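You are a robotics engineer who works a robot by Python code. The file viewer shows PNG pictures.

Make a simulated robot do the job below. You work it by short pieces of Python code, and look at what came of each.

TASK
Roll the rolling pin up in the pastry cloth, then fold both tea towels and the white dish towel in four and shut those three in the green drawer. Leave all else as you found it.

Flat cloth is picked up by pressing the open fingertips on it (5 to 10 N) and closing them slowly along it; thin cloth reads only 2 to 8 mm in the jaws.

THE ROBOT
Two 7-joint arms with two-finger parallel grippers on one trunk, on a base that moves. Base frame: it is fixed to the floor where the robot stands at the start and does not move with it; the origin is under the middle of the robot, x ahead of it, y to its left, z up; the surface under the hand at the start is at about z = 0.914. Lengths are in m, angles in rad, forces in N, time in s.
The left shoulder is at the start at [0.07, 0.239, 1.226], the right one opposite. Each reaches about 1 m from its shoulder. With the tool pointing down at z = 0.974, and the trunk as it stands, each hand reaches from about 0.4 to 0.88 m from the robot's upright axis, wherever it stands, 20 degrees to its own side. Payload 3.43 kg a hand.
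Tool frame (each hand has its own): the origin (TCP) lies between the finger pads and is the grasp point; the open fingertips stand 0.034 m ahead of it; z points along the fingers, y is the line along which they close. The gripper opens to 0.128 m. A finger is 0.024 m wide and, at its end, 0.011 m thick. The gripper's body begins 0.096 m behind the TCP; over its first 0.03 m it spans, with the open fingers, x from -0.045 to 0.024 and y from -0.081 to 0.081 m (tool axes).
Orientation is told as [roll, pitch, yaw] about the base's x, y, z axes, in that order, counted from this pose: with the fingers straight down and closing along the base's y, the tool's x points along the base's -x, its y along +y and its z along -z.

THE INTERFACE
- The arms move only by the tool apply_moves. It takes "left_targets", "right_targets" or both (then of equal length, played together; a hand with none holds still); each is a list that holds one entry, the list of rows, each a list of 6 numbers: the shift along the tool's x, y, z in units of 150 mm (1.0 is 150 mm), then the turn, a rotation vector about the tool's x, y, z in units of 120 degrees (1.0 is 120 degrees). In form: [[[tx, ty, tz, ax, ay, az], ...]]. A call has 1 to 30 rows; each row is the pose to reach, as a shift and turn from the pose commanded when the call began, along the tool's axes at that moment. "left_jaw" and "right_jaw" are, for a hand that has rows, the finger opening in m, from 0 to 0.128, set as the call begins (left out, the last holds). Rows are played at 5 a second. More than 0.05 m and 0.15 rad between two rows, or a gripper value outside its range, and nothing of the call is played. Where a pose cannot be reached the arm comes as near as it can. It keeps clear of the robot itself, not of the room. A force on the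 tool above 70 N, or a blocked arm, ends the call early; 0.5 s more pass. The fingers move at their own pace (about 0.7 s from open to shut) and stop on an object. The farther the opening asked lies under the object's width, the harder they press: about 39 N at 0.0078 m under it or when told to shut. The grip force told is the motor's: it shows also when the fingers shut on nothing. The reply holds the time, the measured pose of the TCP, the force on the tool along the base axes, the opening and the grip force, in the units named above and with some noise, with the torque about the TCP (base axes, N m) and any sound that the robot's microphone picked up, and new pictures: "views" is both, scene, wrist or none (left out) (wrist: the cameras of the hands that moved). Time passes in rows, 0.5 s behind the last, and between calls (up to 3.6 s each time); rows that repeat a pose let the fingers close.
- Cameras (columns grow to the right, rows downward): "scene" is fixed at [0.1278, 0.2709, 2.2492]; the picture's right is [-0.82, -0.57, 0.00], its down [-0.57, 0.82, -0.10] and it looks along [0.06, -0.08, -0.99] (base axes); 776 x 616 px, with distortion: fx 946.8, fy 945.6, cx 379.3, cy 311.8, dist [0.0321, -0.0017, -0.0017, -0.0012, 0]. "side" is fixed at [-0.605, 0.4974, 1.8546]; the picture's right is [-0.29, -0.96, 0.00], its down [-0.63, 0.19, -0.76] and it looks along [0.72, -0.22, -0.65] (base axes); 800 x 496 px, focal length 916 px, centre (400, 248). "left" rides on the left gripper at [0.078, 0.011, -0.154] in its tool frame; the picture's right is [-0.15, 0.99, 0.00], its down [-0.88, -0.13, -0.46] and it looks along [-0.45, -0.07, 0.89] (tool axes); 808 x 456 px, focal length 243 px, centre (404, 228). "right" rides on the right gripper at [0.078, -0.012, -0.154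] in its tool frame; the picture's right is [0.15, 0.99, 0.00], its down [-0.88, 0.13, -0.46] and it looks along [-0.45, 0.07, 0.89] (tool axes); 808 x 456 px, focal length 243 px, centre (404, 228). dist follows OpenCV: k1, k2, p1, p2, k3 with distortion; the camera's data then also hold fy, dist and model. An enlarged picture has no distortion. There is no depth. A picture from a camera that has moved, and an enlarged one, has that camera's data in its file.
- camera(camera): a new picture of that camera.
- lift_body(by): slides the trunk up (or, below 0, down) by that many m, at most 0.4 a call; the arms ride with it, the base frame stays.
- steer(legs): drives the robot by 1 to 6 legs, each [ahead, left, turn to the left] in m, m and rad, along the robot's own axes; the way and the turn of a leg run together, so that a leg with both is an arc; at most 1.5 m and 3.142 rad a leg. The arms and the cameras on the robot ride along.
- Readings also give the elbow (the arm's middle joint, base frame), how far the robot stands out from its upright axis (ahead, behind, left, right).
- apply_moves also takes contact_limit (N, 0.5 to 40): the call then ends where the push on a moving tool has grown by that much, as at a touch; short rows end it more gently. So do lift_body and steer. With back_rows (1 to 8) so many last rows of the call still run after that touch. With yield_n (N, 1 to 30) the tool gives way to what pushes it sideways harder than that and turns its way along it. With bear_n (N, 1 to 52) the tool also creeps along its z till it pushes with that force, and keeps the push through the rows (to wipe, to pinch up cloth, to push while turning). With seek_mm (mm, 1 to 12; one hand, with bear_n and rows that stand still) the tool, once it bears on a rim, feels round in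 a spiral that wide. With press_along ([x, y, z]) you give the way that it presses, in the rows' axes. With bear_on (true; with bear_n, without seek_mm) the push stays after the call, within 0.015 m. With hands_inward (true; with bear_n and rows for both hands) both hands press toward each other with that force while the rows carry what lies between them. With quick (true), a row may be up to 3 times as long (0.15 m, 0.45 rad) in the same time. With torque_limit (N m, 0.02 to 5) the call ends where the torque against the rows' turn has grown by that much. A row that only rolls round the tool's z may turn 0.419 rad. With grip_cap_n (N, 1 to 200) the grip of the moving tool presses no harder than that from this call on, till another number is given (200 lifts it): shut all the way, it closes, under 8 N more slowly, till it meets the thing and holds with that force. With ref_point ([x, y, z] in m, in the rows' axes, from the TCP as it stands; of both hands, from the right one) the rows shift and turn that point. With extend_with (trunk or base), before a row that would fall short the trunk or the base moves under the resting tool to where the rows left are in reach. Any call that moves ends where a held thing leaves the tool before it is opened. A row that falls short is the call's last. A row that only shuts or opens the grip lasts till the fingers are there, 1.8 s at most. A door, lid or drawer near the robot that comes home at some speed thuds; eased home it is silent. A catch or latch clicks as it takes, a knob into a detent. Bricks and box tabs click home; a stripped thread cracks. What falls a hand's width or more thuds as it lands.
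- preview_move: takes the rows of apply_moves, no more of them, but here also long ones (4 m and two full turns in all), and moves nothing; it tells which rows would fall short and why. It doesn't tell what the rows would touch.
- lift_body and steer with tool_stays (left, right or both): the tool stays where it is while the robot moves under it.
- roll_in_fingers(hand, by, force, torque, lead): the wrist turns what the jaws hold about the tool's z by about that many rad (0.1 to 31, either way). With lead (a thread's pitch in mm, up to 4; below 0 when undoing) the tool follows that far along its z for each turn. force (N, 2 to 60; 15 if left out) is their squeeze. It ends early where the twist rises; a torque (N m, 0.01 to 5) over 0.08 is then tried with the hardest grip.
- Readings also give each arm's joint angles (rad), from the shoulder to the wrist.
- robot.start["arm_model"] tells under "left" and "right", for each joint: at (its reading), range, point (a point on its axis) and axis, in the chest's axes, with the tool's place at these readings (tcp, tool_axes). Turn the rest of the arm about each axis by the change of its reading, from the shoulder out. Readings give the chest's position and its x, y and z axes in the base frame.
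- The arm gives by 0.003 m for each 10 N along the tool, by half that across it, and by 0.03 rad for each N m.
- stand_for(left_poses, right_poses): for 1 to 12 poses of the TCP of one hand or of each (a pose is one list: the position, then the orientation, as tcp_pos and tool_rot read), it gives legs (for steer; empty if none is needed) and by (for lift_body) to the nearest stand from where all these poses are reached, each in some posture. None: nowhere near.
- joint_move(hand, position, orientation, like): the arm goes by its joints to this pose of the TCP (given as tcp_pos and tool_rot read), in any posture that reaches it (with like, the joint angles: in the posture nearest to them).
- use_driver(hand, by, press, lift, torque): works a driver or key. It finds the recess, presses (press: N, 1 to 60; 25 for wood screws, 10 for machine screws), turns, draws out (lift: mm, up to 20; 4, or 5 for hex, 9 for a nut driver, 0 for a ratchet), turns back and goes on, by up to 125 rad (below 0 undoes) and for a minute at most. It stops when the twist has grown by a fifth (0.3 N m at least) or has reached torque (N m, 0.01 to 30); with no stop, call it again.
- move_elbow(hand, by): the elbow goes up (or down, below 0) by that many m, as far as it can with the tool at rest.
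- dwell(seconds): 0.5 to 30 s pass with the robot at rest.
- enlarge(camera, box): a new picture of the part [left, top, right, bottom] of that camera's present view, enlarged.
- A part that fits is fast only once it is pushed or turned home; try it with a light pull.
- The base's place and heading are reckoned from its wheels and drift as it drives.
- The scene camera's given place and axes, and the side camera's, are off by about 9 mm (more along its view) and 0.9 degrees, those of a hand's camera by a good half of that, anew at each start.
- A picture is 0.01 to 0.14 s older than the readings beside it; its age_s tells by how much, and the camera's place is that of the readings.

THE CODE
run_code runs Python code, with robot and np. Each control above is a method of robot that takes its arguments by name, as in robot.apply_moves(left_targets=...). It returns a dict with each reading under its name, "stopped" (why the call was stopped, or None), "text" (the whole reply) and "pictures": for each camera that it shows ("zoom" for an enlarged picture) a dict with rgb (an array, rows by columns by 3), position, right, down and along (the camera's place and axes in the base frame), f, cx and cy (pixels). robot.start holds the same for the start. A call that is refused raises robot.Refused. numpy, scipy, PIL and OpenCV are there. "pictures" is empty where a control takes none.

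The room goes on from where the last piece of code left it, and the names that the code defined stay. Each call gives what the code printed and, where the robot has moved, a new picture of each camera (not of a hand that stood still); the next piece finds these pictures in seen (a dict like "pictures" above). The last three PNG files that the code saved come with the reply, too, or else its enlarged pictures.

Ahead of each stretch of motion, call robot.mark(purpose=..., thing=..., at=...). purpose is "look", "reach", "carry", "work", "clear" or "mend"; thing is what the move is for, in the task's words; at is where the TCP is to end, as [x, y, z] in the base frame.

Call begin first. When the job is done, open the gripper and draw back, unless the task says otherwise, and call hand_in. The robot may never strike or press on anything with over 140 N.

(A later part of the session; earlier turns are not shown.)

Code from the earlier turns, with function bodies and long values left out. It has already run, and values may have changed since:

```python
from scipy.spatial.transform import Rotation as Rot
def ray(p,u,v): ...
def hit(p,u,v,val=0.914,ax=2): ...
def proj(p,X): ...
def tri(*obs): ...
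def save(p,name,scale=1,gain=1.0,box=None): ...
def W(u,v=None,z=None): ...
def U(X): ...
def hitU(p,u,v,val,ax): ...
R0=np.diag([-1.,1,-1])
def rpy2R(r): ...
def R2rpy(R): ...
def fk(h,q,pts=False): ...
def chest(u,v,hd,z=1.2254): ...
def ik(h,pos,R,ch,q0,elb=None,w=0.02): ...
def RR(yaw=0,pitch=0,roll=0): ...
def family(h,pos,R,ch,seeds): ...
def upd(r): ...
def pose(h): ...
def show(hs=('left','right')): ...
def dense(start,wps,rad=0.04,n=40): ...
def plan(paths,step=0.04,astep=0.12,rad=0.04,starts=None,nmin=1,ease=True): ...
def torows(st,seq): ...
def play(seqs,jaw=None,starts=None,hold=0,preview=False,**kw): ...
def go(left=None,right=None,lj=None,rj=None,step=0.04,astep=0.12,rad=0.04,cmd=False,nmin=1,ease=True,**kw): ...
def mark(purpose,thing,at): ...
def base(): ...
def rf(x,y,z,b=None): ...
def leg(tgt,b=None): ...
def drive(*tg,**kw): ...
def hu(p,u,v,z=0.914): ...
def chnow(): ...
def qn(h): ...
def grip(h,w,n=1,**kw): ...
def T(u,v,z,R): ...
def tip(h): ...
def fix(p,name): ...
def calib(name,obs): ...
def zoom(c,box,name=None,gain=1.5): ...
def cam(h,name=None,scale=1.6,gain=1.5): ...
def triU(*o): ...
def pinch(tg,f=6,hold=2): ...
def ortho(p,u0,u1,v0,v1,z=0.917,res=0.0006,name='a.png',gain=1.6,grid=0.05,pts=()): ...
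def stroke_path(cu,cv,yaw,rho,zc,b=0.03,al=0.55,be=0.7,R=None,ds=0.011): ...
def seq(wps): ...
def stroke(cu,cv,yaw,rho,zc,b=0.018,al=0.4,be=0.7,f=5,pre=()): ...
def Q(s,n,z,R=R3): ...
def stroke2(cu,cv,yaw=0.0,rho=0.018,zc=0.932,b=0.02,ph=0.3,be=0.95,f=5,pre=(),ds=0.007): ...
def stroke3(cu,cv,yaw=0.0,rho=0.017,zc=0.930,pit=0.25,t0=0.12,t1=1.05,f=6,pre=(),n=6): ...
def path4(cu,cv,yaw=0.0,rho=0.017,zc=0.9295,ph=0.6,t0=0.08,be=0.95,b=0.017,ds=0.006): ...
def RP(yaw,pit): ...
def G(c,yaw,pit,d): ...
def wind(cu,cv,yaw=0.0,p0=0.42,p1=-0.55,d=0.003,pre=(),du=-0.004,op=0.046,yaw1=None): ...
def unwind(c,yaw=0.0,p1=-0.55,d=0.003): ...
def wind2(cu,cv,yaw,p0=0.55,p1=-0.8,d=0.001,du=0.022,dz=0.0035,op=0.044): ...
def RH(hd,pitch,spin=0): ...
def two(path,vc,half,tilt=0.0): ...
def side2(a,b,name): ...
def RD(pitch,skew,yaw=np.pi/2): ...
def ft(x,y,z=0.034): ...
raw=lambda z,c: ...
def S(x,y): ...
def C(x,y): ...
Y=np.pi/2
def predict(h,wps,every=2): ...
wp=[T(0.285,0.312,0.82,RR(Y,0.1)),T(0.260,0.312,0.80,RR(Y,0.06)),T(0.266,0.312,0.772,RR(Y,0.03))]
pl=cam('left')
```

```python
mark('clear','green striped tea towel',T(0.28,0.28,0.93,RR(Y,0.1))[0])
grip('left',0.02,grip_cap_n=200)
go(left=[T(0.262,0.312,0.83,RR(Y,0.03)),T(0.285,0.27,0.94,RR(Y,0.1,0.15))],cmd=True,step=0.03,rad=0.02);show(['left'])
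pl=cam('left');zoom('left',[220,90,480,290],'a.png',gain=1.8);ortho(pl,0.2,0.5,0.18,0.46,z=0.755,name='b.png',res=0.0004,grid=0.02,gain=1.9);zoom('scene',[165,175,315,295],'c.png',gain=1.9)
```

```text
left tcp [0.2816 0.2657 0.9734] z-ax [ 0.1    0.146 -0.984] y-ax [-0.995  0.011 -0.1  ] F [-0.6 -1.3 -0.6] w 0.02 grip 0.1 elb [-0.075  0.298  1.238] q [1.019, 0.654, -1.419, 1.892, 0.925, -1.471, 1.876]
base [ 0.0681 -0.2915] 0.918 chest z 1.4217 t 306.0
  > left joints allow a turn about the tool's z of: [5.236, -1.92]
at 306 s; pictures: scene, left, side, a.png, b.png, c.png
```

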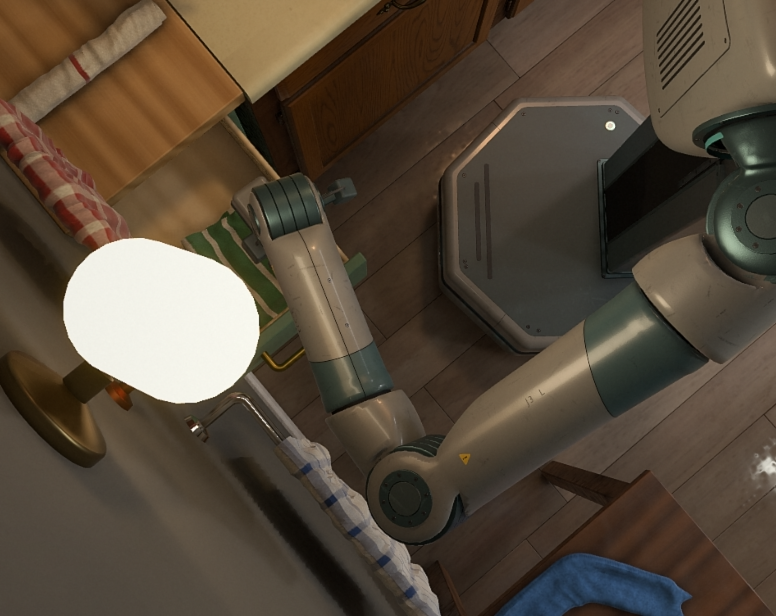

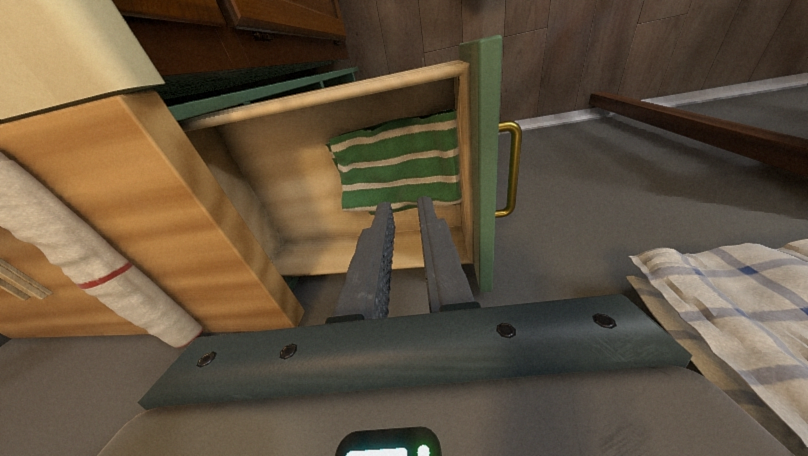

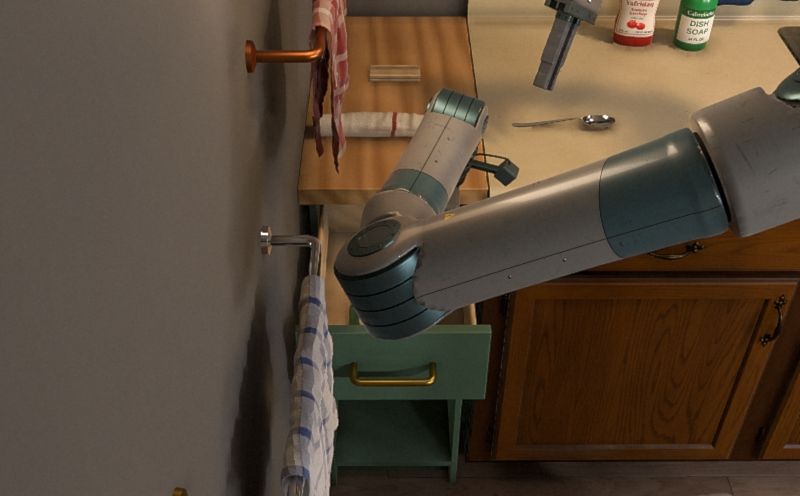

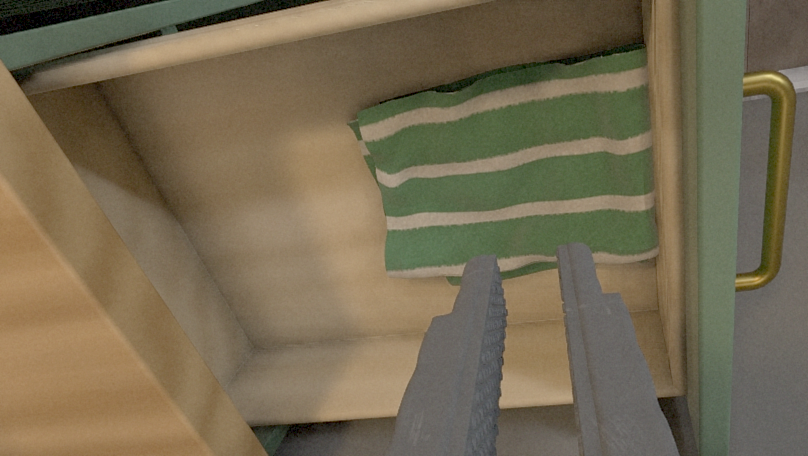

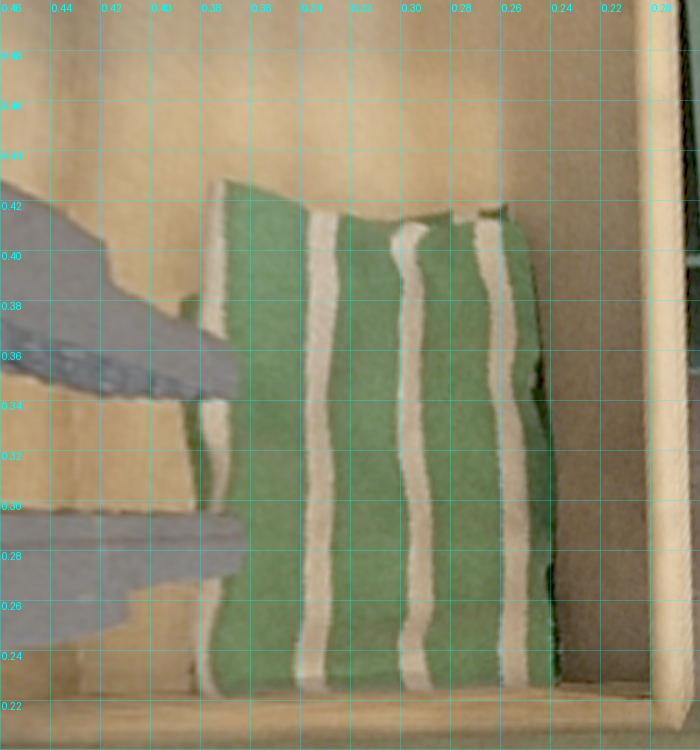

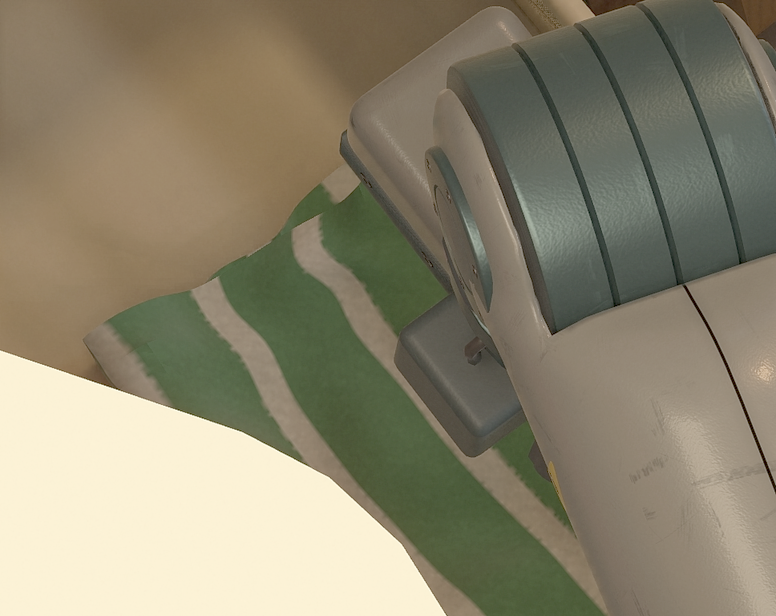

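```python
zs=zoom('side',[230,0,400,185],'a.png');zc=zoom('scene',[0,80,170,260],'b.png');zr=zoom('right',[590,200,808,456],'c.png',gain=1.9)
```

```text
at 306 s; pictures: a.png, b.png, c.png
```

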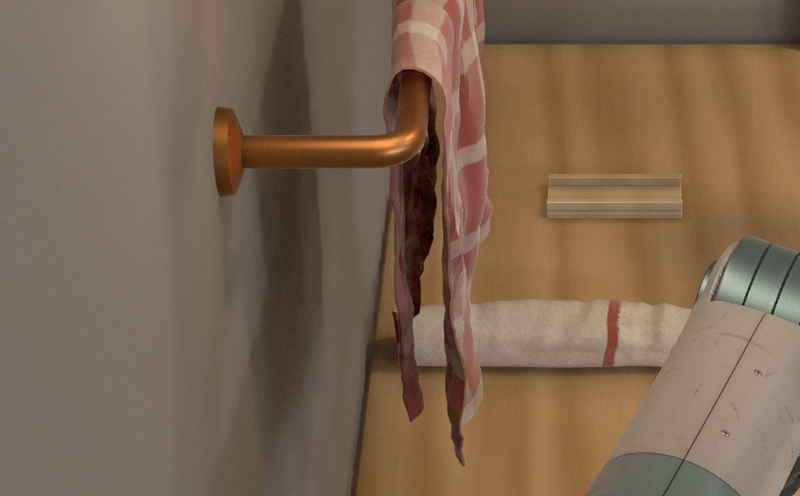

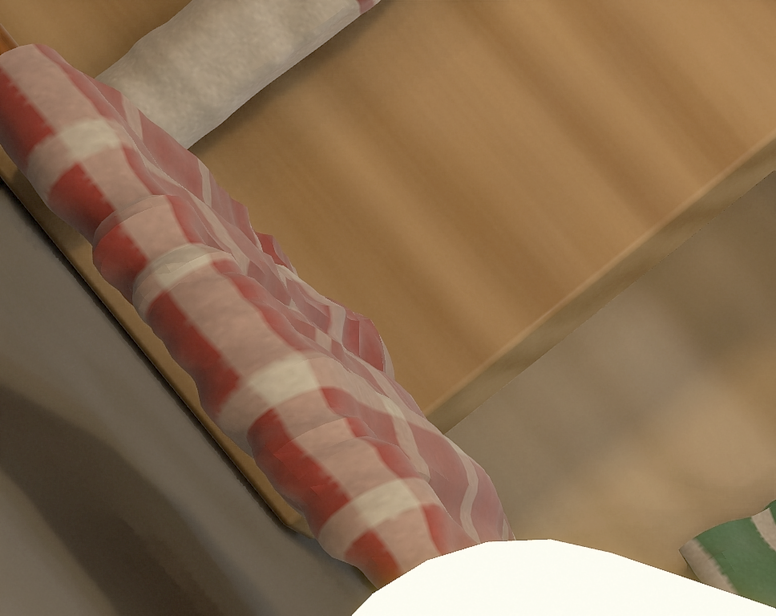

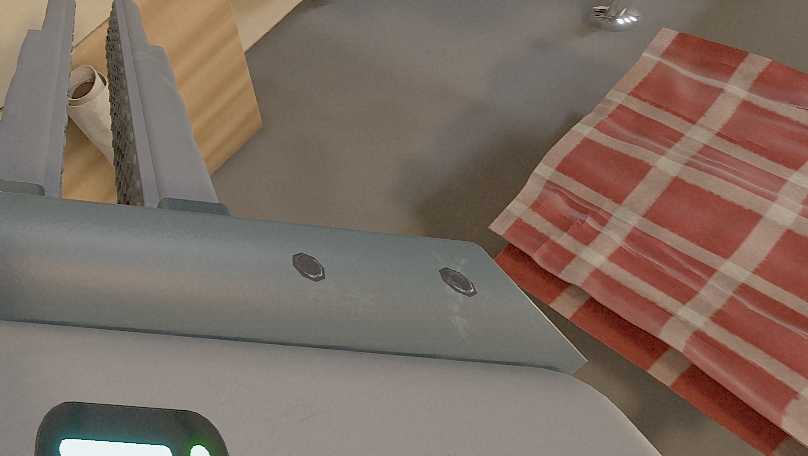

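```python
Rg=RR(Y,0,0.95);ag=U(Rg[:,2]);print(ag,U(Rg[:,0]))
gl=np.array([0.27,0.385,1.342]);gr=np.array([0.47,0.385,1.342])
L=[T(0.28,0.24,1.10,RR(Y,0.05,0.7)),T(*(gl-0.12*ag),Rg),T(*gl,Rg),T(0.27,0.22,1.42,Rg)]
Rr=[T(0.58,0.16,1.20,RR(1.2,0,0.7)),T(*(gr-0.12*ag),Rg),T(*gr,Rg),T(0.47,0.22,1.42,Rg)]
predict('left',L,3);predict('right',Rr,3)
print(go(left=L,right=Rr,preview=True))
print(robot.stand_for(left_poses=[list(W(T(*gl,Rg)[0]))+list(Rot.from_matrix(Rg@R0.T).as_euler('xyz'))],right_poses=[list(W(T(*gr,Rg)[0]))+list(Rot.from_matrix(Rg@R0.T).as_euler('xyz'))])['text'])
```

```text
[ 0.      0.8134 -0.5817] [-0.     -0.5817 -0.8134]
0 tip [0.28 0.27 0.95] elb [-0.07  0.3   1.24] wr [0.26 0.21 1.22] [ 1.03  0.65 -1.43  1.93  0.89 -1.52  1.91] 0.0 0.0
3 tip [0.28 0.25 1.04] elb [-0.02  0.31  1.27] wr [0.26 0.12 1.28] [ 1.14  0.55 -1.5   2.17  0.72 -1.88  2.13] 0.0 0.0
6 tip [0.28 0.25 1.13] elb [0.05 0.32 1.38] wr [0.27 0.07 1.33] [ 1.48  0.44 -1.76  2.29  0.88 -2.01  2.43] 0.0 0.0
9 tip [0.28 0.26 1.22] elb [0.05 0.32 1.48] wr [0.27 0.07 1.41] [ 1.72  0.43 -1.77  2.32  1.07 -2.01  2.45] 0.0 0.0
12 tip [0.27 0.27 1.31] elb [0.04 0.3  1.56] wr [0.27 0.07 1.49] [ 1.92  0.43 -1.75  2.3   1.22 -2.01  2.39] 0.0 0.0
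15 tip [0.27 0.3  1.4 ] elb [0.01 0.28 1.61] wr [0.27 0.08 1.55] [ 2.09  0.46 -1.74  2.23  1.28 -2.01  2.26] 0.0 0.0
18 tip [0.27 0.37 1.35] elb [-0.02  0.31  1.58] wr [0.27 0.15 1.51] [ 2.01  0.56 -1.85  2.16  1.08 -1.89  2.13] 0.0 0.0
21 tip [0.27 0.29 1.39] elb [0.02 0.28 1.62] wr [0.27 0.07 1.55] [ 2.09  0.44 -1.75  2.25  1.29 -2.01  2.3 ] 0.0 0.0
24 tip [0.27 0.22 1.42] elb [0.05 0.24 1.67] wr [0.27 0.   1.58] [ 2.22  0.32 -1.72  2.28  1.52 -2.01  2.45] 0.0 0.0
0 tip [0.65 0.07 1.03] elb [ 0.72 -0.36  1.3 ] wr [ 0.75 -0.02  1.26] [ 1.11  0.88 -1.28  1.55 -1.41  1.16 -2.65] 0.0 0.0
3 tip [0.62 0.11 1.1 ] elb [ 0.72 -0.35  1.32] wr [ 0.68 -0.02  1.33] [ 1.19  0.89 -1.28  1.82 -1.68  1.09 -2.42] 0.0 0.0
6 tip [0.59 0.15 1.17] elb [ 0.73 -0.33  1.34] wr [ 0.6  -0.02  1.39] [ 1.28  0.84 -1.26  2.01 -1.97  1.13 -2.23] 0.0 0.0
9 tip [0.56 0.19 1.25] elb [ 0.72 -0.28  1.37] wr [0.55 0.   1.44] [ 1.37  0.74 -1.25  2.06 -2.07  1.2  -2.18] 0.0 0.0
12 tip [0.52 0.23 1.32] elb [ 0.71 -0.23  1.4 ] wr [0.52 0.03 1.5 ] [ 1.48  0.63 -1.23  2.02 -2.08  1.24 -2.22] 0.0 0.0
15 tip [0.48 0.27 1.39] elb [ 0.69 -0.18  1.44] wr [0.48 0.06 1.55] [ 1.58  0.51 -1.22  1.95 -2.08  1.24 -2.29] 0.0 0.0
18 tip [0.47 0.35 1.37] elb [ 0.66 -0.13  1.43] wr [0.47 0.13 1.53] [ 1.56  0.38 -1.26  1.75 -2.16  1.15 -2.37] 0.0 0.0
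21 tip [0.47 0.31 1.38] elb [ 0.67 -0.16  1.43] wr [0.47 0.09 1.53] [ 1.56  0.44 -1.25  1.87 -2.15  1.19 -2.33] 0.0 0.0
24 tip [0.47 0.23 1.41] elb [ 0.7  -0.21  1.45] wr [0.47 0.01 1.57] [ 1.62  0.57 -1.19  2.07 -2.06  1.28 -2.26] 0.0 0.0
25 tip [0.47 0.22 1.42] elb [ 0.7  -0.21  1.46] wr [0.47 0.   1.58] [ 1.63  0.59 -1.18  2.1  -2.04  1.3  -2.24] 0.0 0.0
every row is in reach
legs: []
by: 0.0
at 306 s; pictures: scene, side
```

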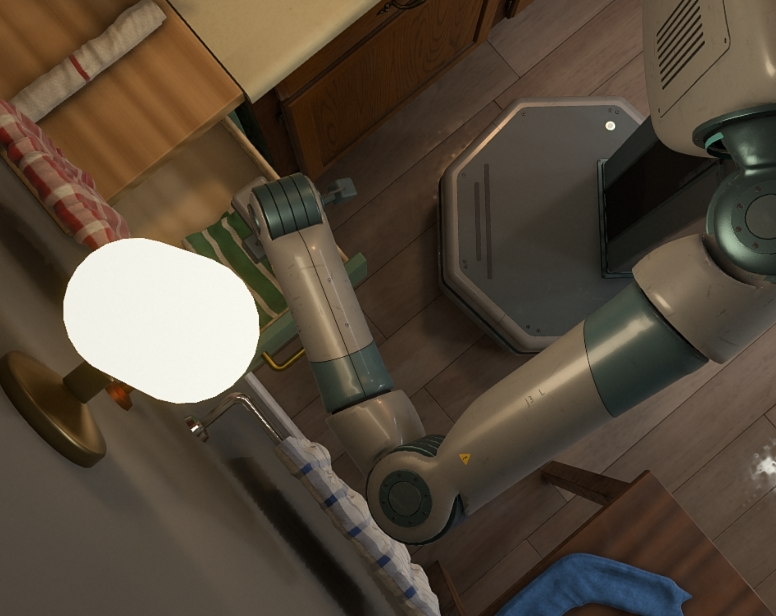

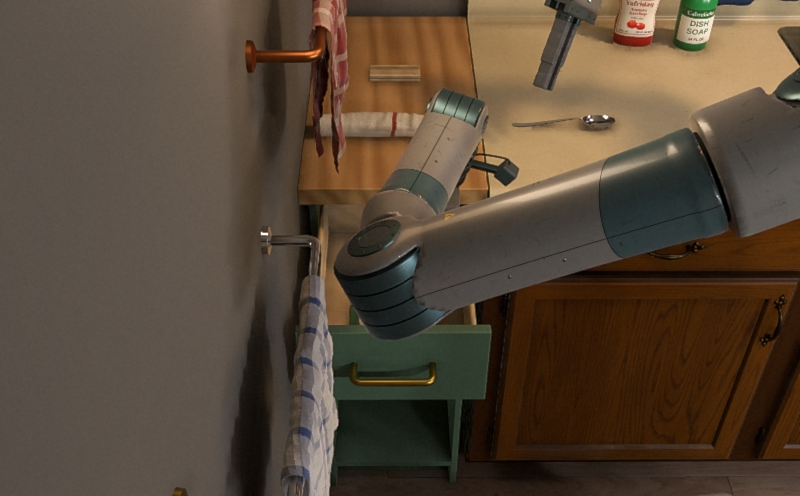

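```python
def rel(wp,b2,b1=None):
    "room pose wanted after a drive to b2 -> the pose to take now"
    b1=b1 or base();p,R=wp;d=b1[2]-b2[2];Z=Rot.from_euler('z',d).as_matrix()
    return (Z@(np.array(p)-[b2[0],b2[1],0])+[b1[0],b1[1],0],Z@R)
b2=(0.10,-0.345,1.50)
pl_=T(*(gl-0.15*ag),Rg);pr_=T(*(gr-0.15*ag),Rg)
A=rel(pl_,b2);B=rel(pr_,b2);print(A[0],B[0])
L=[T(0.40,0.22,1.12,RR(1.3,0.15,0.5)),A];Rr=[T(0.68,0.04,1.20,RR(0.95,0.1,0.75)),B]
predict('left',L,4);predict('right',Rr,4)
print(go(left=L,right=Rr,preview=True))
print(go(left=L+[rel(T(*gl,Rg),b2),rel(T(0.27,0.20,1.42,Rg),b2)],right=Rr+[rel(T(*gr,Rg),b2),rel(T(0.47,0.20,1.42,Rg),b2)],preview=True))
```

```text
[0.5289 0.1001 1.449 ] [ 0.6961 -0.0097  1.449 ]
0 tip [0.29 0.27 0.95] elb [-0.06  0.3   1.24] wr [0.27 0.22 1.22] [ 1.04  0.63 -1.42  1.9   0.92 -1.5   1.88] 0.0 0.0
4 tip [0.35 0.24 1.05] elb [0.02 0.3  1.28] wr [0.32 0.14 1.3 ] [ 1.2   0.46 -1.46  1.99  0.87 -1.74  1.92] 0.0 0.0
8 tip [0.41 0.21 1.15] elb [0.11 0.29 1.34] wr [0.37 0.08 1.38] [ 1.37  0.28 -1.47  2.01  0.88 -1.91  1.9 ] 0.0 0.0
12 tip [0.46 0.18 1.26] elb [0.16 0.27 1.41] wr [0.39 0.02 1.46] [ 1.53  0.14 -1.42  2.    0.91 -2.    1.88] 0.0 0.0
16 tip [0.51 0.14 1.36] elb [0.2  0.23 1.49] wr [ 0.41 -0.03  1.54] [ 1.71  0.02 -1.38  1.91  0.93 -2.01  1.8 ] 0.0 0.0
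19 tip [0.54 0.12 1.43] elb [0.22 0.2  1.53] wr [ 0.42 -0.06  1.59] [ 1.82 -0.05 -1.35  1.83  0.92 -1.99  1.72] 0.0 0.0
0 tip [0.66 0.06 1.03] elb [ 0.72 -0.37  1.3 ] wr [ 0.76 -0.03  1.26] [ 1.1   0.91 -1.28  1.57 -1.41  1.15 -2.64] 0.0 0.0
4 tip [0.67 0.05 1.15] elb [ 0.73 -0.45  1.35] wr [ 0.68 -0.11  1.36] [ 1.16  1.12 -1.21  2.03 -1.83  1.01 -2.25] 0.0 0.0
8 tip [0.69 0.03 1.27] elb [ 0.73 -0.47  1.38] wr [ 0.63 -0.15  1.46] [ 1.3   1.19 -1.13  2.24 -2.04  1.16 -2.07] 0.0 0.0
12 tip [0.71 0.02 1.38] elb [ 0.73 -0.45  1.43] wr [ 0.6  -0.17  1.55] [ 1.51  1.15 -1.06  2.28 -2.03  1.42 -2.1 ] 0.0 0.0
14 tip [0.71 0.01 1.43] elb [ 0.73 -0.44  1.44] wr [ 0.59 -0.17  1.59] [ 1.6   1.12 -1.04  2.27 -2.03  1.5  -2.13] 0.0 0.0
every row is in reach
every row is in reach
at 306 s; pictures: scene, side
```

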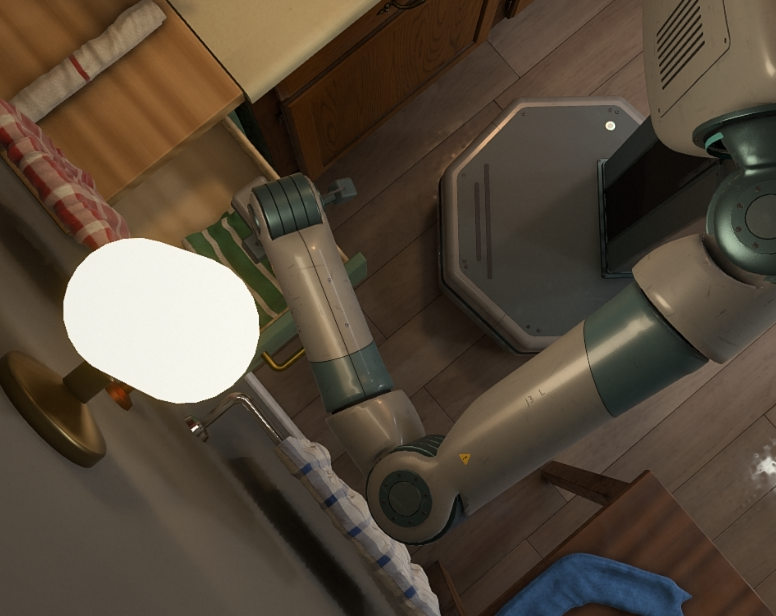

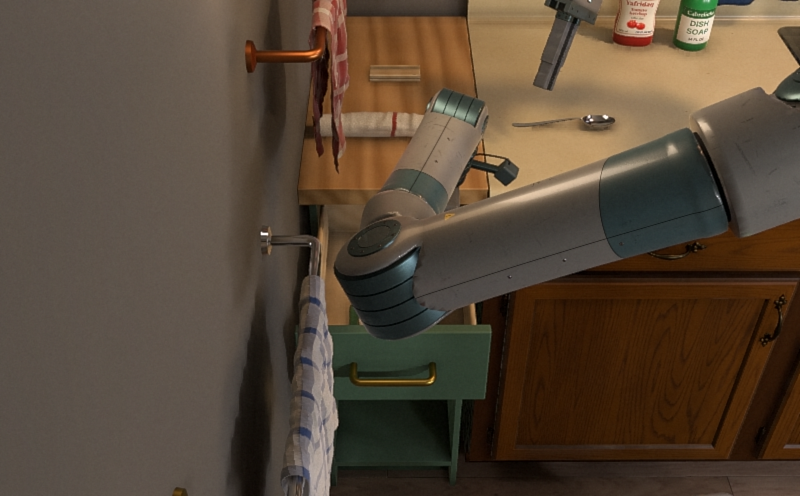

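```python
Rg1=RR(Y,0,1.1)
A=rel(T(0.265,0.24,1.25,Rg1),b2);B=rel(T(0.48,0.24,1.25,Rg1),b2)
L=[T(0.40,0.21,1.07,RR(1.3,0.2,0.5)),A];Rr=[T(0.68,0.04,1.12,RR(0.95,0.1,0.75)),B]
predict('left',L,4);predict('right',Rr,4)
t=go(left=L,right=Rr,preview=True);print(t)
pc=cam('scene');w_=hitU(pc,52,410,0.48,1);print('lamp plate',w_,'shade',hitU(pc,160,320,w_[0],0))
if 'short' not in t:
    mark('reach','red checked tea towel',T(0.265,0.24,1.25,Rg1)[0])
    go(left=L,right=Rr,lj=0.042,rj=0.042,cmd=True,step=0.045,astep=0.14);show()
    drive(b2);show()
    pl=cam('left','left.png');pr=cam('right','right.png')
```

```text
0 tip [0.29 0.27 0.95] elb [-0.06  0.3   1.24] wr [0.27 0.22 1.21] [ 1.04  0.63 -1.43  1.9   0.91 -1.49  1.88] 0.0 0.0
4 tip [0.37 0.23 1.03] elb [0.04 0.3  1.27] wr [0.32 0.12 1.28] [ 1.18  0.43 -1.5   2.01  0.78 -1.73  1.92] 0.0 0.0
8 tip [0.44 0.18 1.12] elb [0.13 0.27 1.31] wr [0.36 0.02 1.33] [ 1.31  0.21 -1.57  2.06  0.66 -1.92  1.95] 0.0 0.0
12 tip [0.5  0.13 1.22] elb [0.22 0.23 1.39] wr [ 0.39 -0.07  1.36] [ 1.51 -0.01 -1.69  2.04  0.59 -2.01  2.02] 0.0 0.0
14 tip [0.53 0.11 1.25] elb [0.24 0.2  1.43] wr [ 0.4  -0.09  1.37] [ 1.61 -0.1  -1.74  2.01  0.59 -2.01  2.04] 0.0 0.0
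0 tip [0.66 0.06 1.02] elb [ 0.72 -0.37  1.3 ] wr [ 0.76 -0.03  1.26] [ 1.09  0.91 -1.28  1.56 -1.42  1.14 -2.65] 0.0 0.0
4 tip [0.67 0.05 1.09] elb [ 0.72 -0.45  1.32] wr [ 0.68 -0.12  1.31] [ 1.06  1.11 -1.24  2.   -1.93  0.91 -2.25] 0.0 0.0
8 tip [0.69 0.02 1.18] elb [ 0.71 -0.5   1.34] wr [ 0.61 -0.18  1.35] [ 1.01  1.24 -1.15  2.33 -2.5   1.02 -1.92] 0.0 0.0
11 tip [ 0.71 -0.01  1.25] elb [ 0.71 -0.52  1.36] wr [ 0.57 -0.21  1.37] [ 1.01  1.29 -1.12  2.49 -2.75  1.17 -1.87] 0.0 0.0
every row is in reach
lamp plate [0.1726 0.48   1.5421] shade [0.1726 0.373  1.5665]
left tcp [0.5107 0.0814 1.2652] z-ax [ 0.488  0.746 -0.453] y-ax [-0.837  0.548  0.001] F [-1.3 -2.7 -0.8] w 0.042 grip 0.0 elb [0.249 0.175 1.518] q [1.831, -0.155, -1.913, 2.021, 0.791, -1.841, 2.276]
right tcp [ 0.6899 -0.0365  1.2652] z-ax [ 0.488  0.745 -0.454] y-ax [-0.835  0.55   0.005] F [ 2.9 -3.6  1.3] w 0.0416 grip 0.1 elb [ 0.706 -0.523  1.361] q [1.045, 1.3, -1.15, 2.498, -2.754, 1.176, -1.848]
base [ 0.0681 -0.2915] 0.918 chest z 1.421 t 309.7
  > left joints allow a turn about the tool's z of: [1.745, -0.873]
  > right joints allow a turn about the tool's z of: [6.283, -1.222]
left tcp [0.2507 0.2135 1.2651] z-ax [-0.027  0.891 -0.453] y-ax [-1.    -0.029  0.001] F [ 1.2 -3.4 -1.3] w 0.042 grip 0.0 elb [-0.018  0.14   1.518] q [1.831, -0.155, -1.913, 2.023, 0.791, -1.841, 2.276]
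right tcp [0.4654 0.2194 1.2651] z-ax [-0.026  0.891 -0.454] y-ax [-1.    -0.026  0.005] F [ 4.5 -1.4  1.3] w 0.0416 grip 0.1 elb [ 0.756 -0.17   1.361] q [1.047, 1.3, -1.15, 2.498, -2.754, 1.176, -1.848]
base [ 0.099  -0.3437] 1.528 chest z 1.421 t 311.9
at 312 s; pictures: scene, right, left, side, left.png, right.png
```

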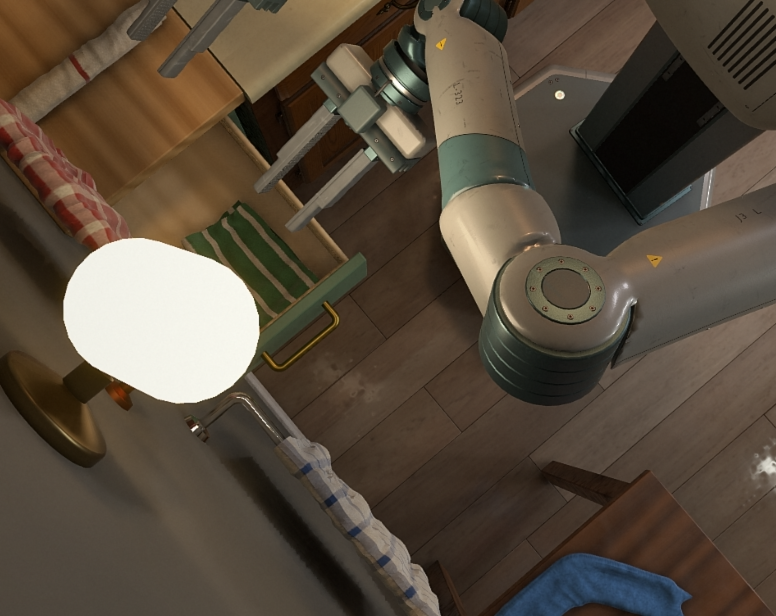

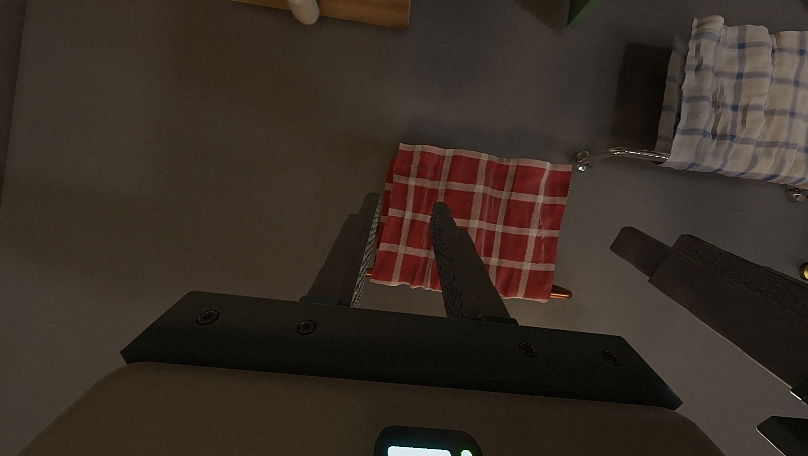

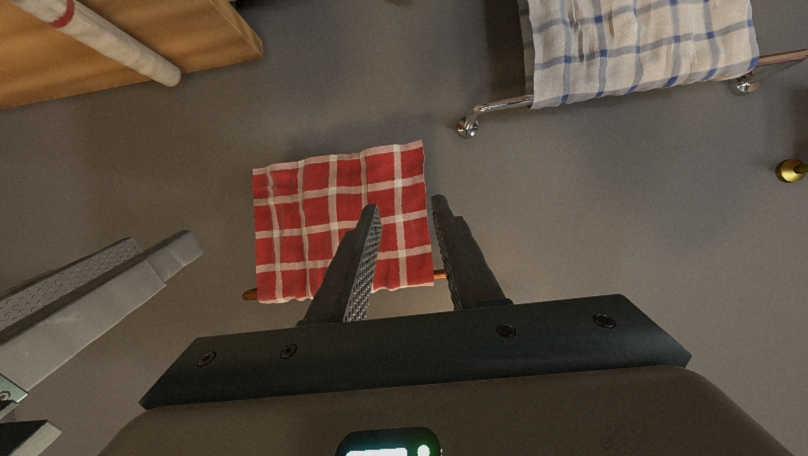

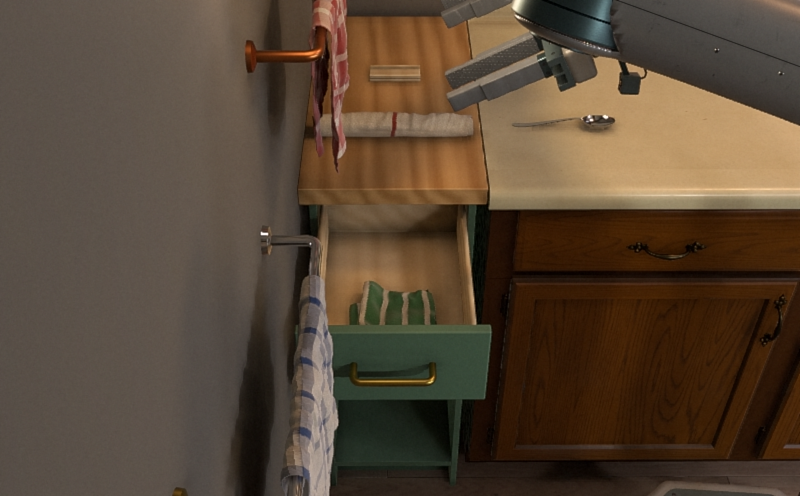

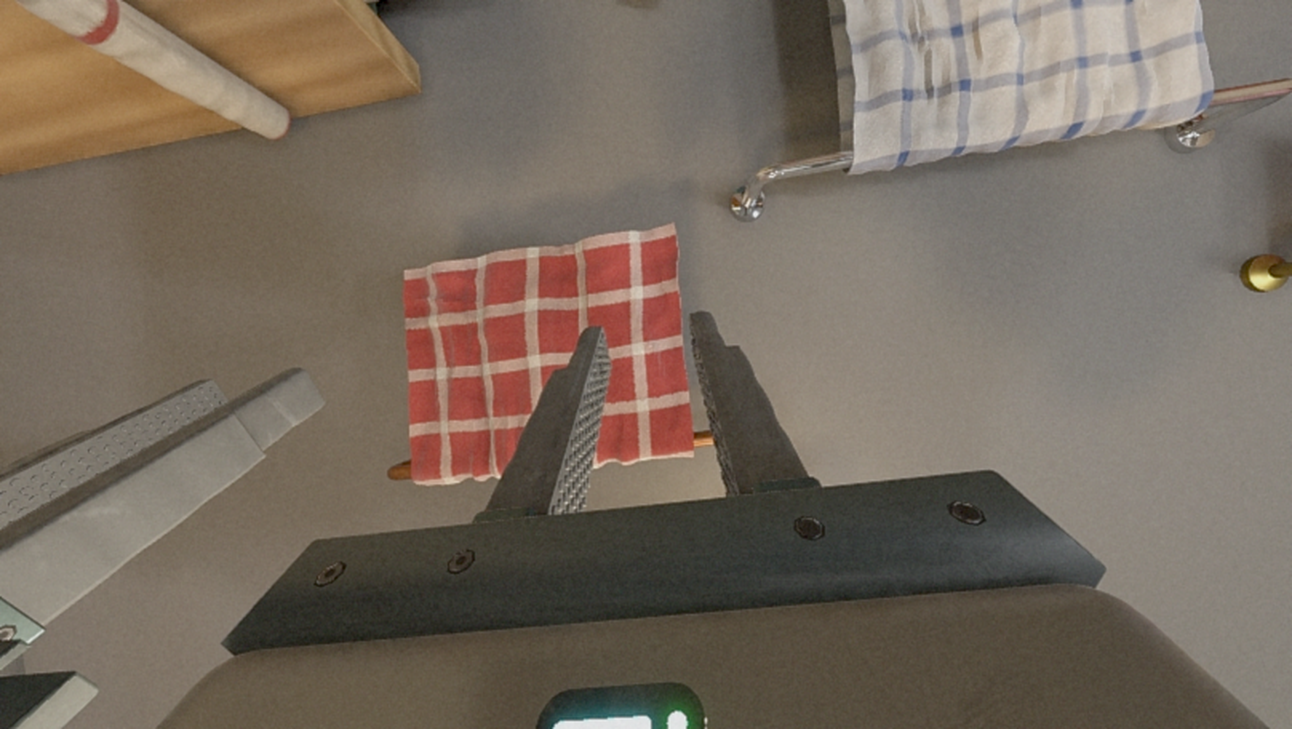

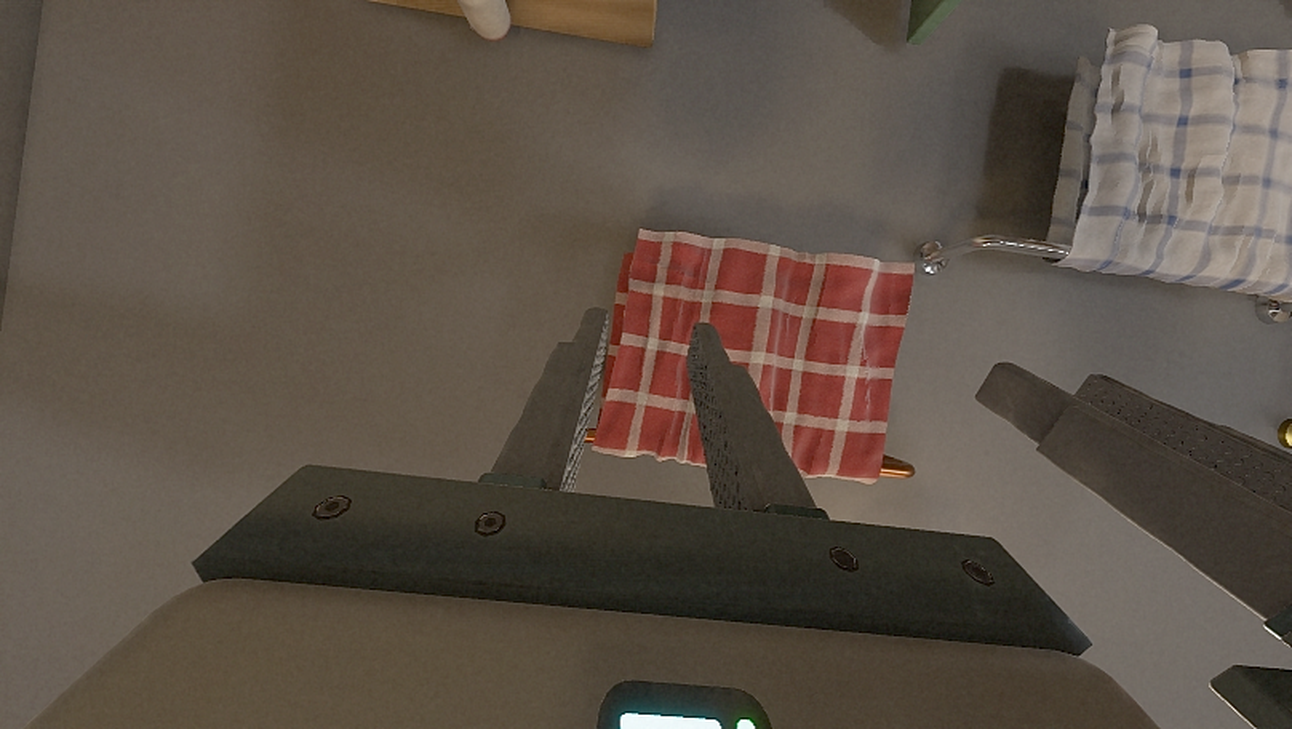

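```python
zl=zoom('left',[225,125,465,315],'a.png',gain=1.7);zr=zoom('right',[350,130,590,320],'b.png',gain=2.0)
```

```text
at 312 s; pictures: a.png, b.png
```

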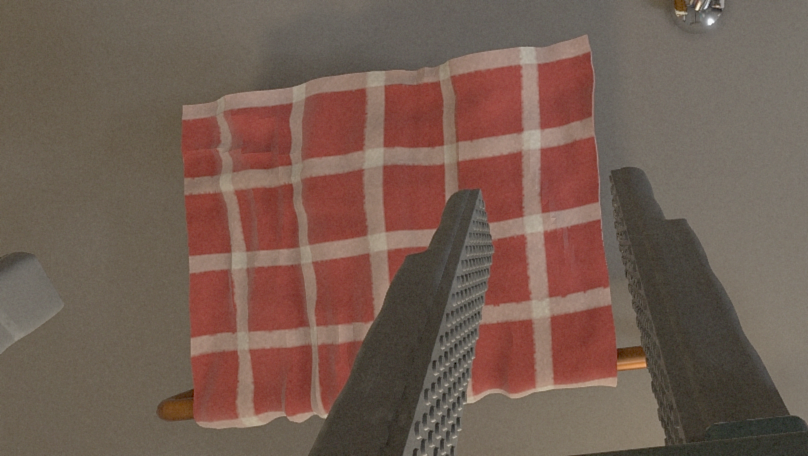

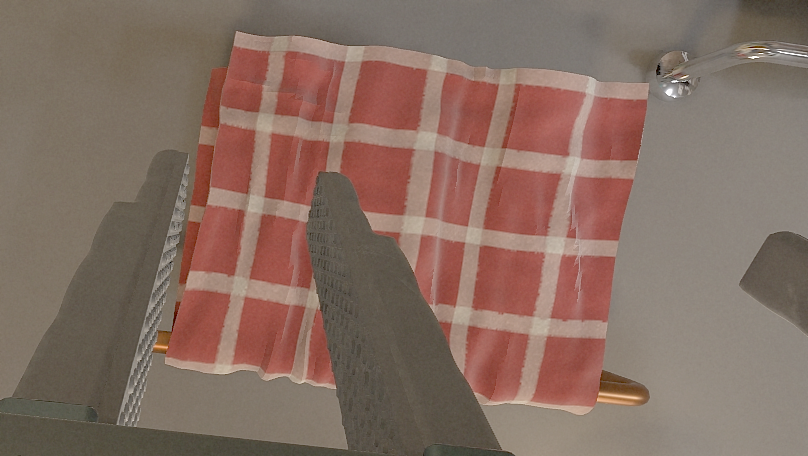

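```python
for n,a,b in [('hemL',(588,35),(648,83)),('hemR',(183,105),(236,32)),('topL',(616,385),(591,413)),('topR',(198,424),(166,361)),('crossL',(540,308),(541,325)),('crossR',(243,340),(240,285)),('crossL2',(533,224),(560,246)),('crossR2',(238,260),(255,205))]:print(n,triU((zl,*a),(zr,*b)))
for v in(0.385,0.395,0.405):print(v,'rail',hitU(zl,632,357,v,1),hitU(zr,607,394,v,1),hitU(zl,185,408,v,1),hitU(zr,162,342,v,1),'rear hem',hitU(zr,212,70,v+0.015,1))
print('cab corner',triU((pl,421/1.6,91/1.6),(pr,652/1.6,46/1.6)))
print('white: hemR',hitU(pr,1110/1.6,30/1.6,0.375,1),'rear',hitU(pr,1081/1.6,58/1.6,0.405,1),'topR',triU((pl,848/1.6,174/1.6),(pr,1057/1.6,264/1.6)),'topL',hitU(pl,1210/1.6,108/1.6,0.39,1),'flange',triU((pl,746/1.6,204/1.6),(pr,930/1.6,258/1.6)))
```

```text
hemL (array([0.2172, 0.3799, 1.1448]), [0.0022, 0.0022])
hemR (array([0.47  , 0.3948, 1.1474]), [0.0012, 0.0012])
topL (array([0.2279, 0.3782, 1.3481]), [0.0015, 0.0015])
topR (array([0.4867, 0.3947, 1.346 ]), [0.0002, 0.0002])
crossL (array([0.2656, 0.3801, 1.2987]), [0.0015, 0.0015])
crossR (array([0.449 , 0.3905, 1.2965]), [0.001, 0.001])
crossL2 (array([0.263 , 0.3756, 1.2501]), [0.0014, 0.0014])
crossR2 (array([0.4461, 0.3912, 1.248 ]), [0.0007, 0.0007])
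0.385 rail [0.216  0.385  1.3362] [0.214  0.385  1.3354] [0.4868 0.385  1.3334] [0.4902 0.385  1.3329] rear hem [0.4814 0.4    1.1693]
0.395 rail [0.2152 0.395  1.3382] [0.2061 0.395  1.3375] [0.4938 0.395  1.3353] [0.4905 0.395  1.3349] rear hem [0.4813 0.41   1.1666]
0.405 rail [0.2143 0.405  1.3403] [0.1982 0.405  1.3395] [0.5009 0.405  1.3373] [0.4907 0.405  1.3369] rear hem [0.4813 0.42   1.1638]
cab corner (array([0.4795, 0.4823, 0.9142]), [0.0024, 0.0024])
white: hemR [0.0539 0.375  0.8967] rear [0.0438 0.405  0.8979] topR (array([0.0586, 0.3922, 1.1189]), [0.0026, 0.0026]) topL [-0.2458  0.39    1.1121] flange (array([0.1311, 0.4658, 1.1045]), [0.0027, 0.0027])
at 312 s; pictures: none, as the robot has not moved
```

```python
ry=0.045
Rg=RH(Y+ry,0.85);ag=U(Rg[:,2]);print(ag,U(Rg[:,1]))
def railp(u):return np.array([u,0.391+(u-0.25)*0.06,1.337])
gl=railp(0.249);gr=railp(0.466)
L=[T(0.25,0.29,1.355,RH(Y+ry,0.95)),T(*(gl-0.05*ag),Rg)];Rr=[T(0.47,0.30,1.355,RH(Y+ry,0.95)),T(*(gr-0.05*ag),Rg)]
predict('left',L,4)
t=go(left=L,right=Rr,preview=True);print(t)
if 'short' not in t:
    mark('reach','red checked tea towel',T(*gl,Rg)[0])
    go(left=L,right=Rr,lj=0.038,rj=0.038,step=0.035);show()
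    zl2=zoom('left',[280,110,540,290],'a.png',gain=1.7);zr2=zoom('right',[280,110,540,290],'b.png',gain=2.0)
```

```text
[-0.0338  0.7505 -0.66  ] [-0.999 -0.045  0.   ]
0 tip [0.25 0.25 1.26] elb [-0.02  0.14  1.53] wr [0.26 0.01 1.39] [ 1.85 -0.13 -1.89  2.01  0.81 -1.81  2.24] 0.0 0.0
4 tip [0.25 0.3  1.35] elb [-0.07  0.13  1.58] wr [0.26 0.08 1.51] [ 1.95 -0.03 -1.72  1.84  1.02 -1.67  1.95] 0.0 0.0
7 tip [0.25 0.35 1.37] elb [-0.08  0.14  1.58] wr [0.26 0.15 1.55] [ 1.94  0.   -1.68  1.61  1.1  -1.56  1.72] 0.0 0.0
every row is in reach
left tcp [0.2516 0.3278 1.3931] z-ax [-0.032  0.751 -0.66 ] y-ax [-0.999 -0.044 -0.001] F [ 1.  -2.4 -0.9] w 0.038 grip 0.0 elb [-0.081  0.134  1.579] q [1.955, -0.003, -1.676, 1.625, 1.103, -1.567, 1.73]
right tcp [0.4688 0.3401 1.3928] z-ax [-0.037  0.748 -0.663] y-ax [-0.999 -0.048  0.001] F [ 3.9 -1.3  1.2] w 0.0376 grip 0.1 elb [ 0.705 -0.047  1.413] q [1.471, 1.009, -1.056, 1.99, -2.079, 1.412, -2.327]
base [ 0.0991 -0.3438] 1.528 chest z 1.4219 t 314.1
  > left joints allow a turn about the tool's z of: [4.887, -1.571]
  > right joints allow a turn about the tool's z of: [5.76, -0.698]
at 314 s; pictures: scene, right, left, side, a.png, b.png
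```

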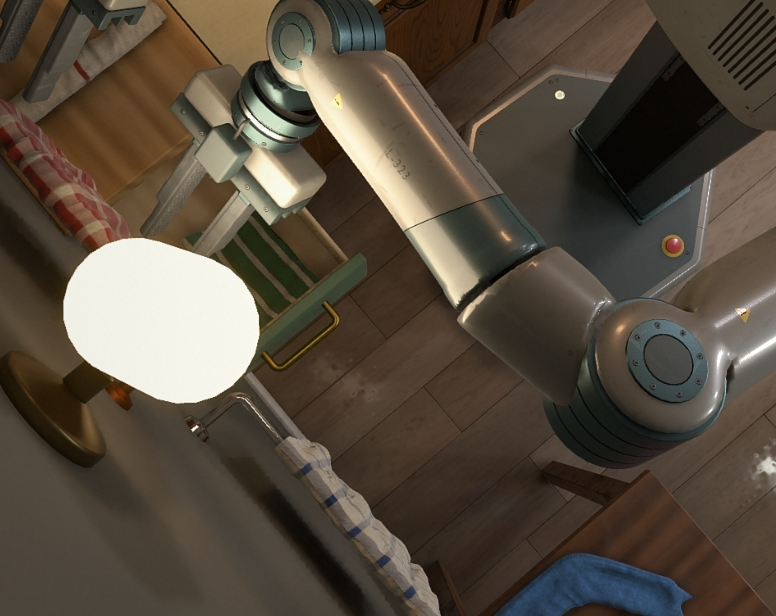

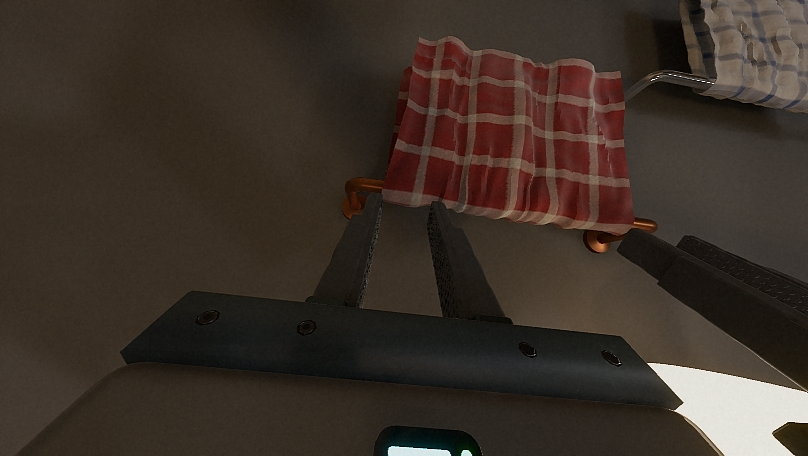

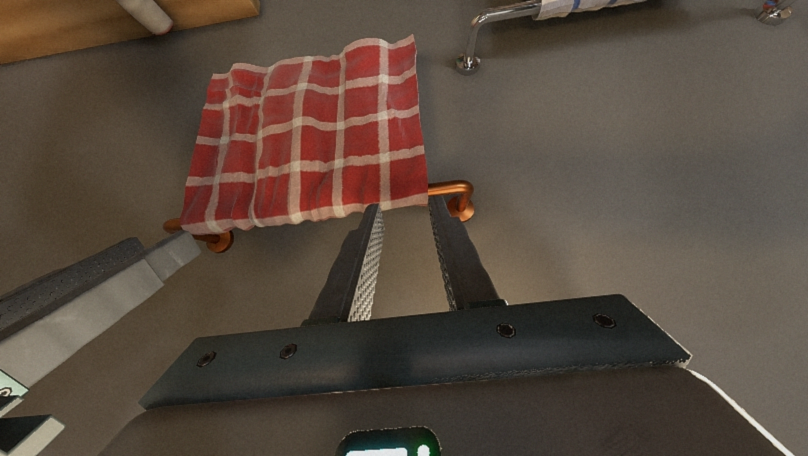

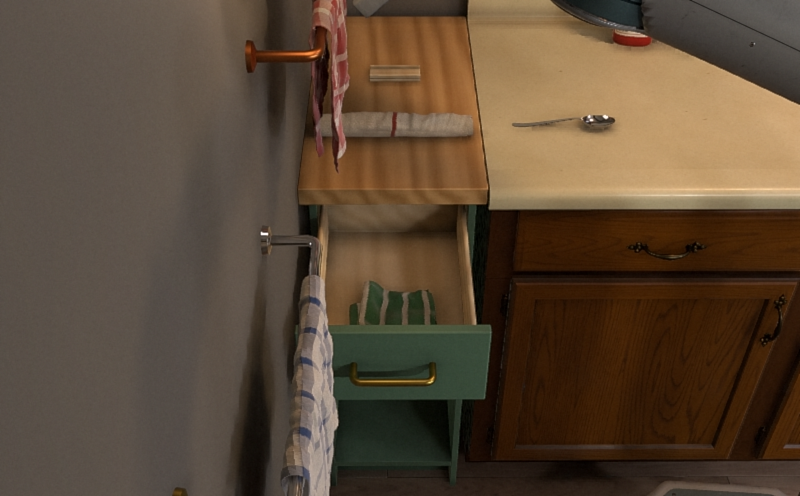

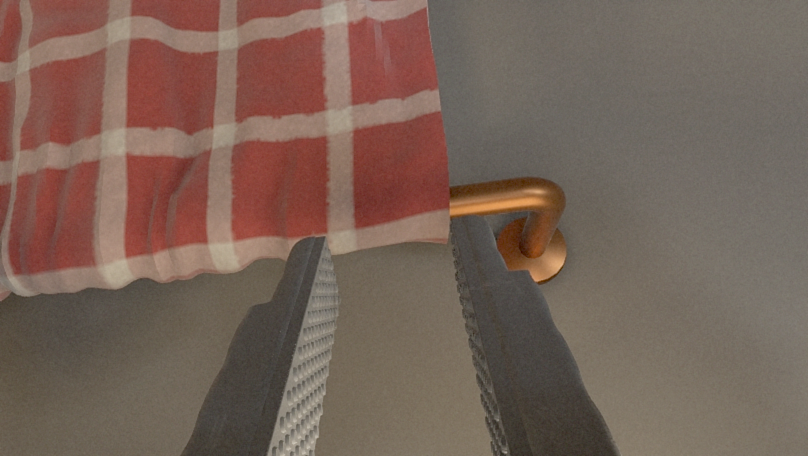

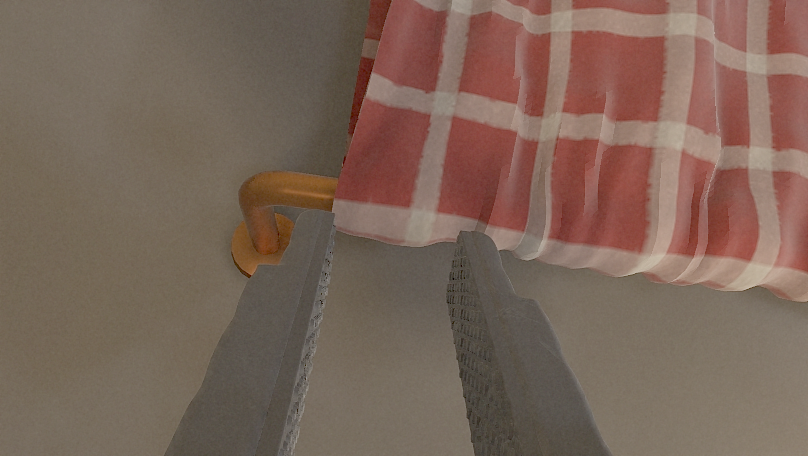

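```python
a=triU((zl,617,358),(zl2,450,202));b=triU((zr,170,343),(zr2,336,194));print(a,b)
print('edge at white stripe',hitU(zl2,449,225,a[0][1]-0.009,1),hitU(zr2,334,213,b[0][1]-0.009,1))
print('cross',triU((zl,540,308),(zl2,340,121)),triU((zr,240,285),(zr2,443,103)))
print('rail dia',np.linalg.norm(hitU(zl2,460,185,a[0][1],1)-hitU(zl2,463,215,a[0][1],1)))
for h,z in(('left',zl2),('right',zr2)):
    p,R=pose(h);print(h,[proj(z,p+R@np.array([0.012,s*0.019,0.034])).round() for s in(-1,1)])
```

```text
(array([0.2243, 0.3979, 1.3383]), [0.0003, 0.0003]) (array([0.4866, 0.4042, 1.3368]), [0.0008, 0.0008])
edge at white stripe [0.2272 0.3889 1.3515] [0.4872 0.3952 1.3485]
cross (array([0.2658, 0.3878, 1.301 ]), [0.0002, 0.0002]) (array([0.4494, 0.3915, 1.2955]), [0.0005, 0.0005])
rail dia 0.013304835156671135
left [array([327., 223.]), array([444., 206.])]
right [array([336., 207.]), array([453., 224.])]
at 314 s; pictures: none, as the robot has not moved
```

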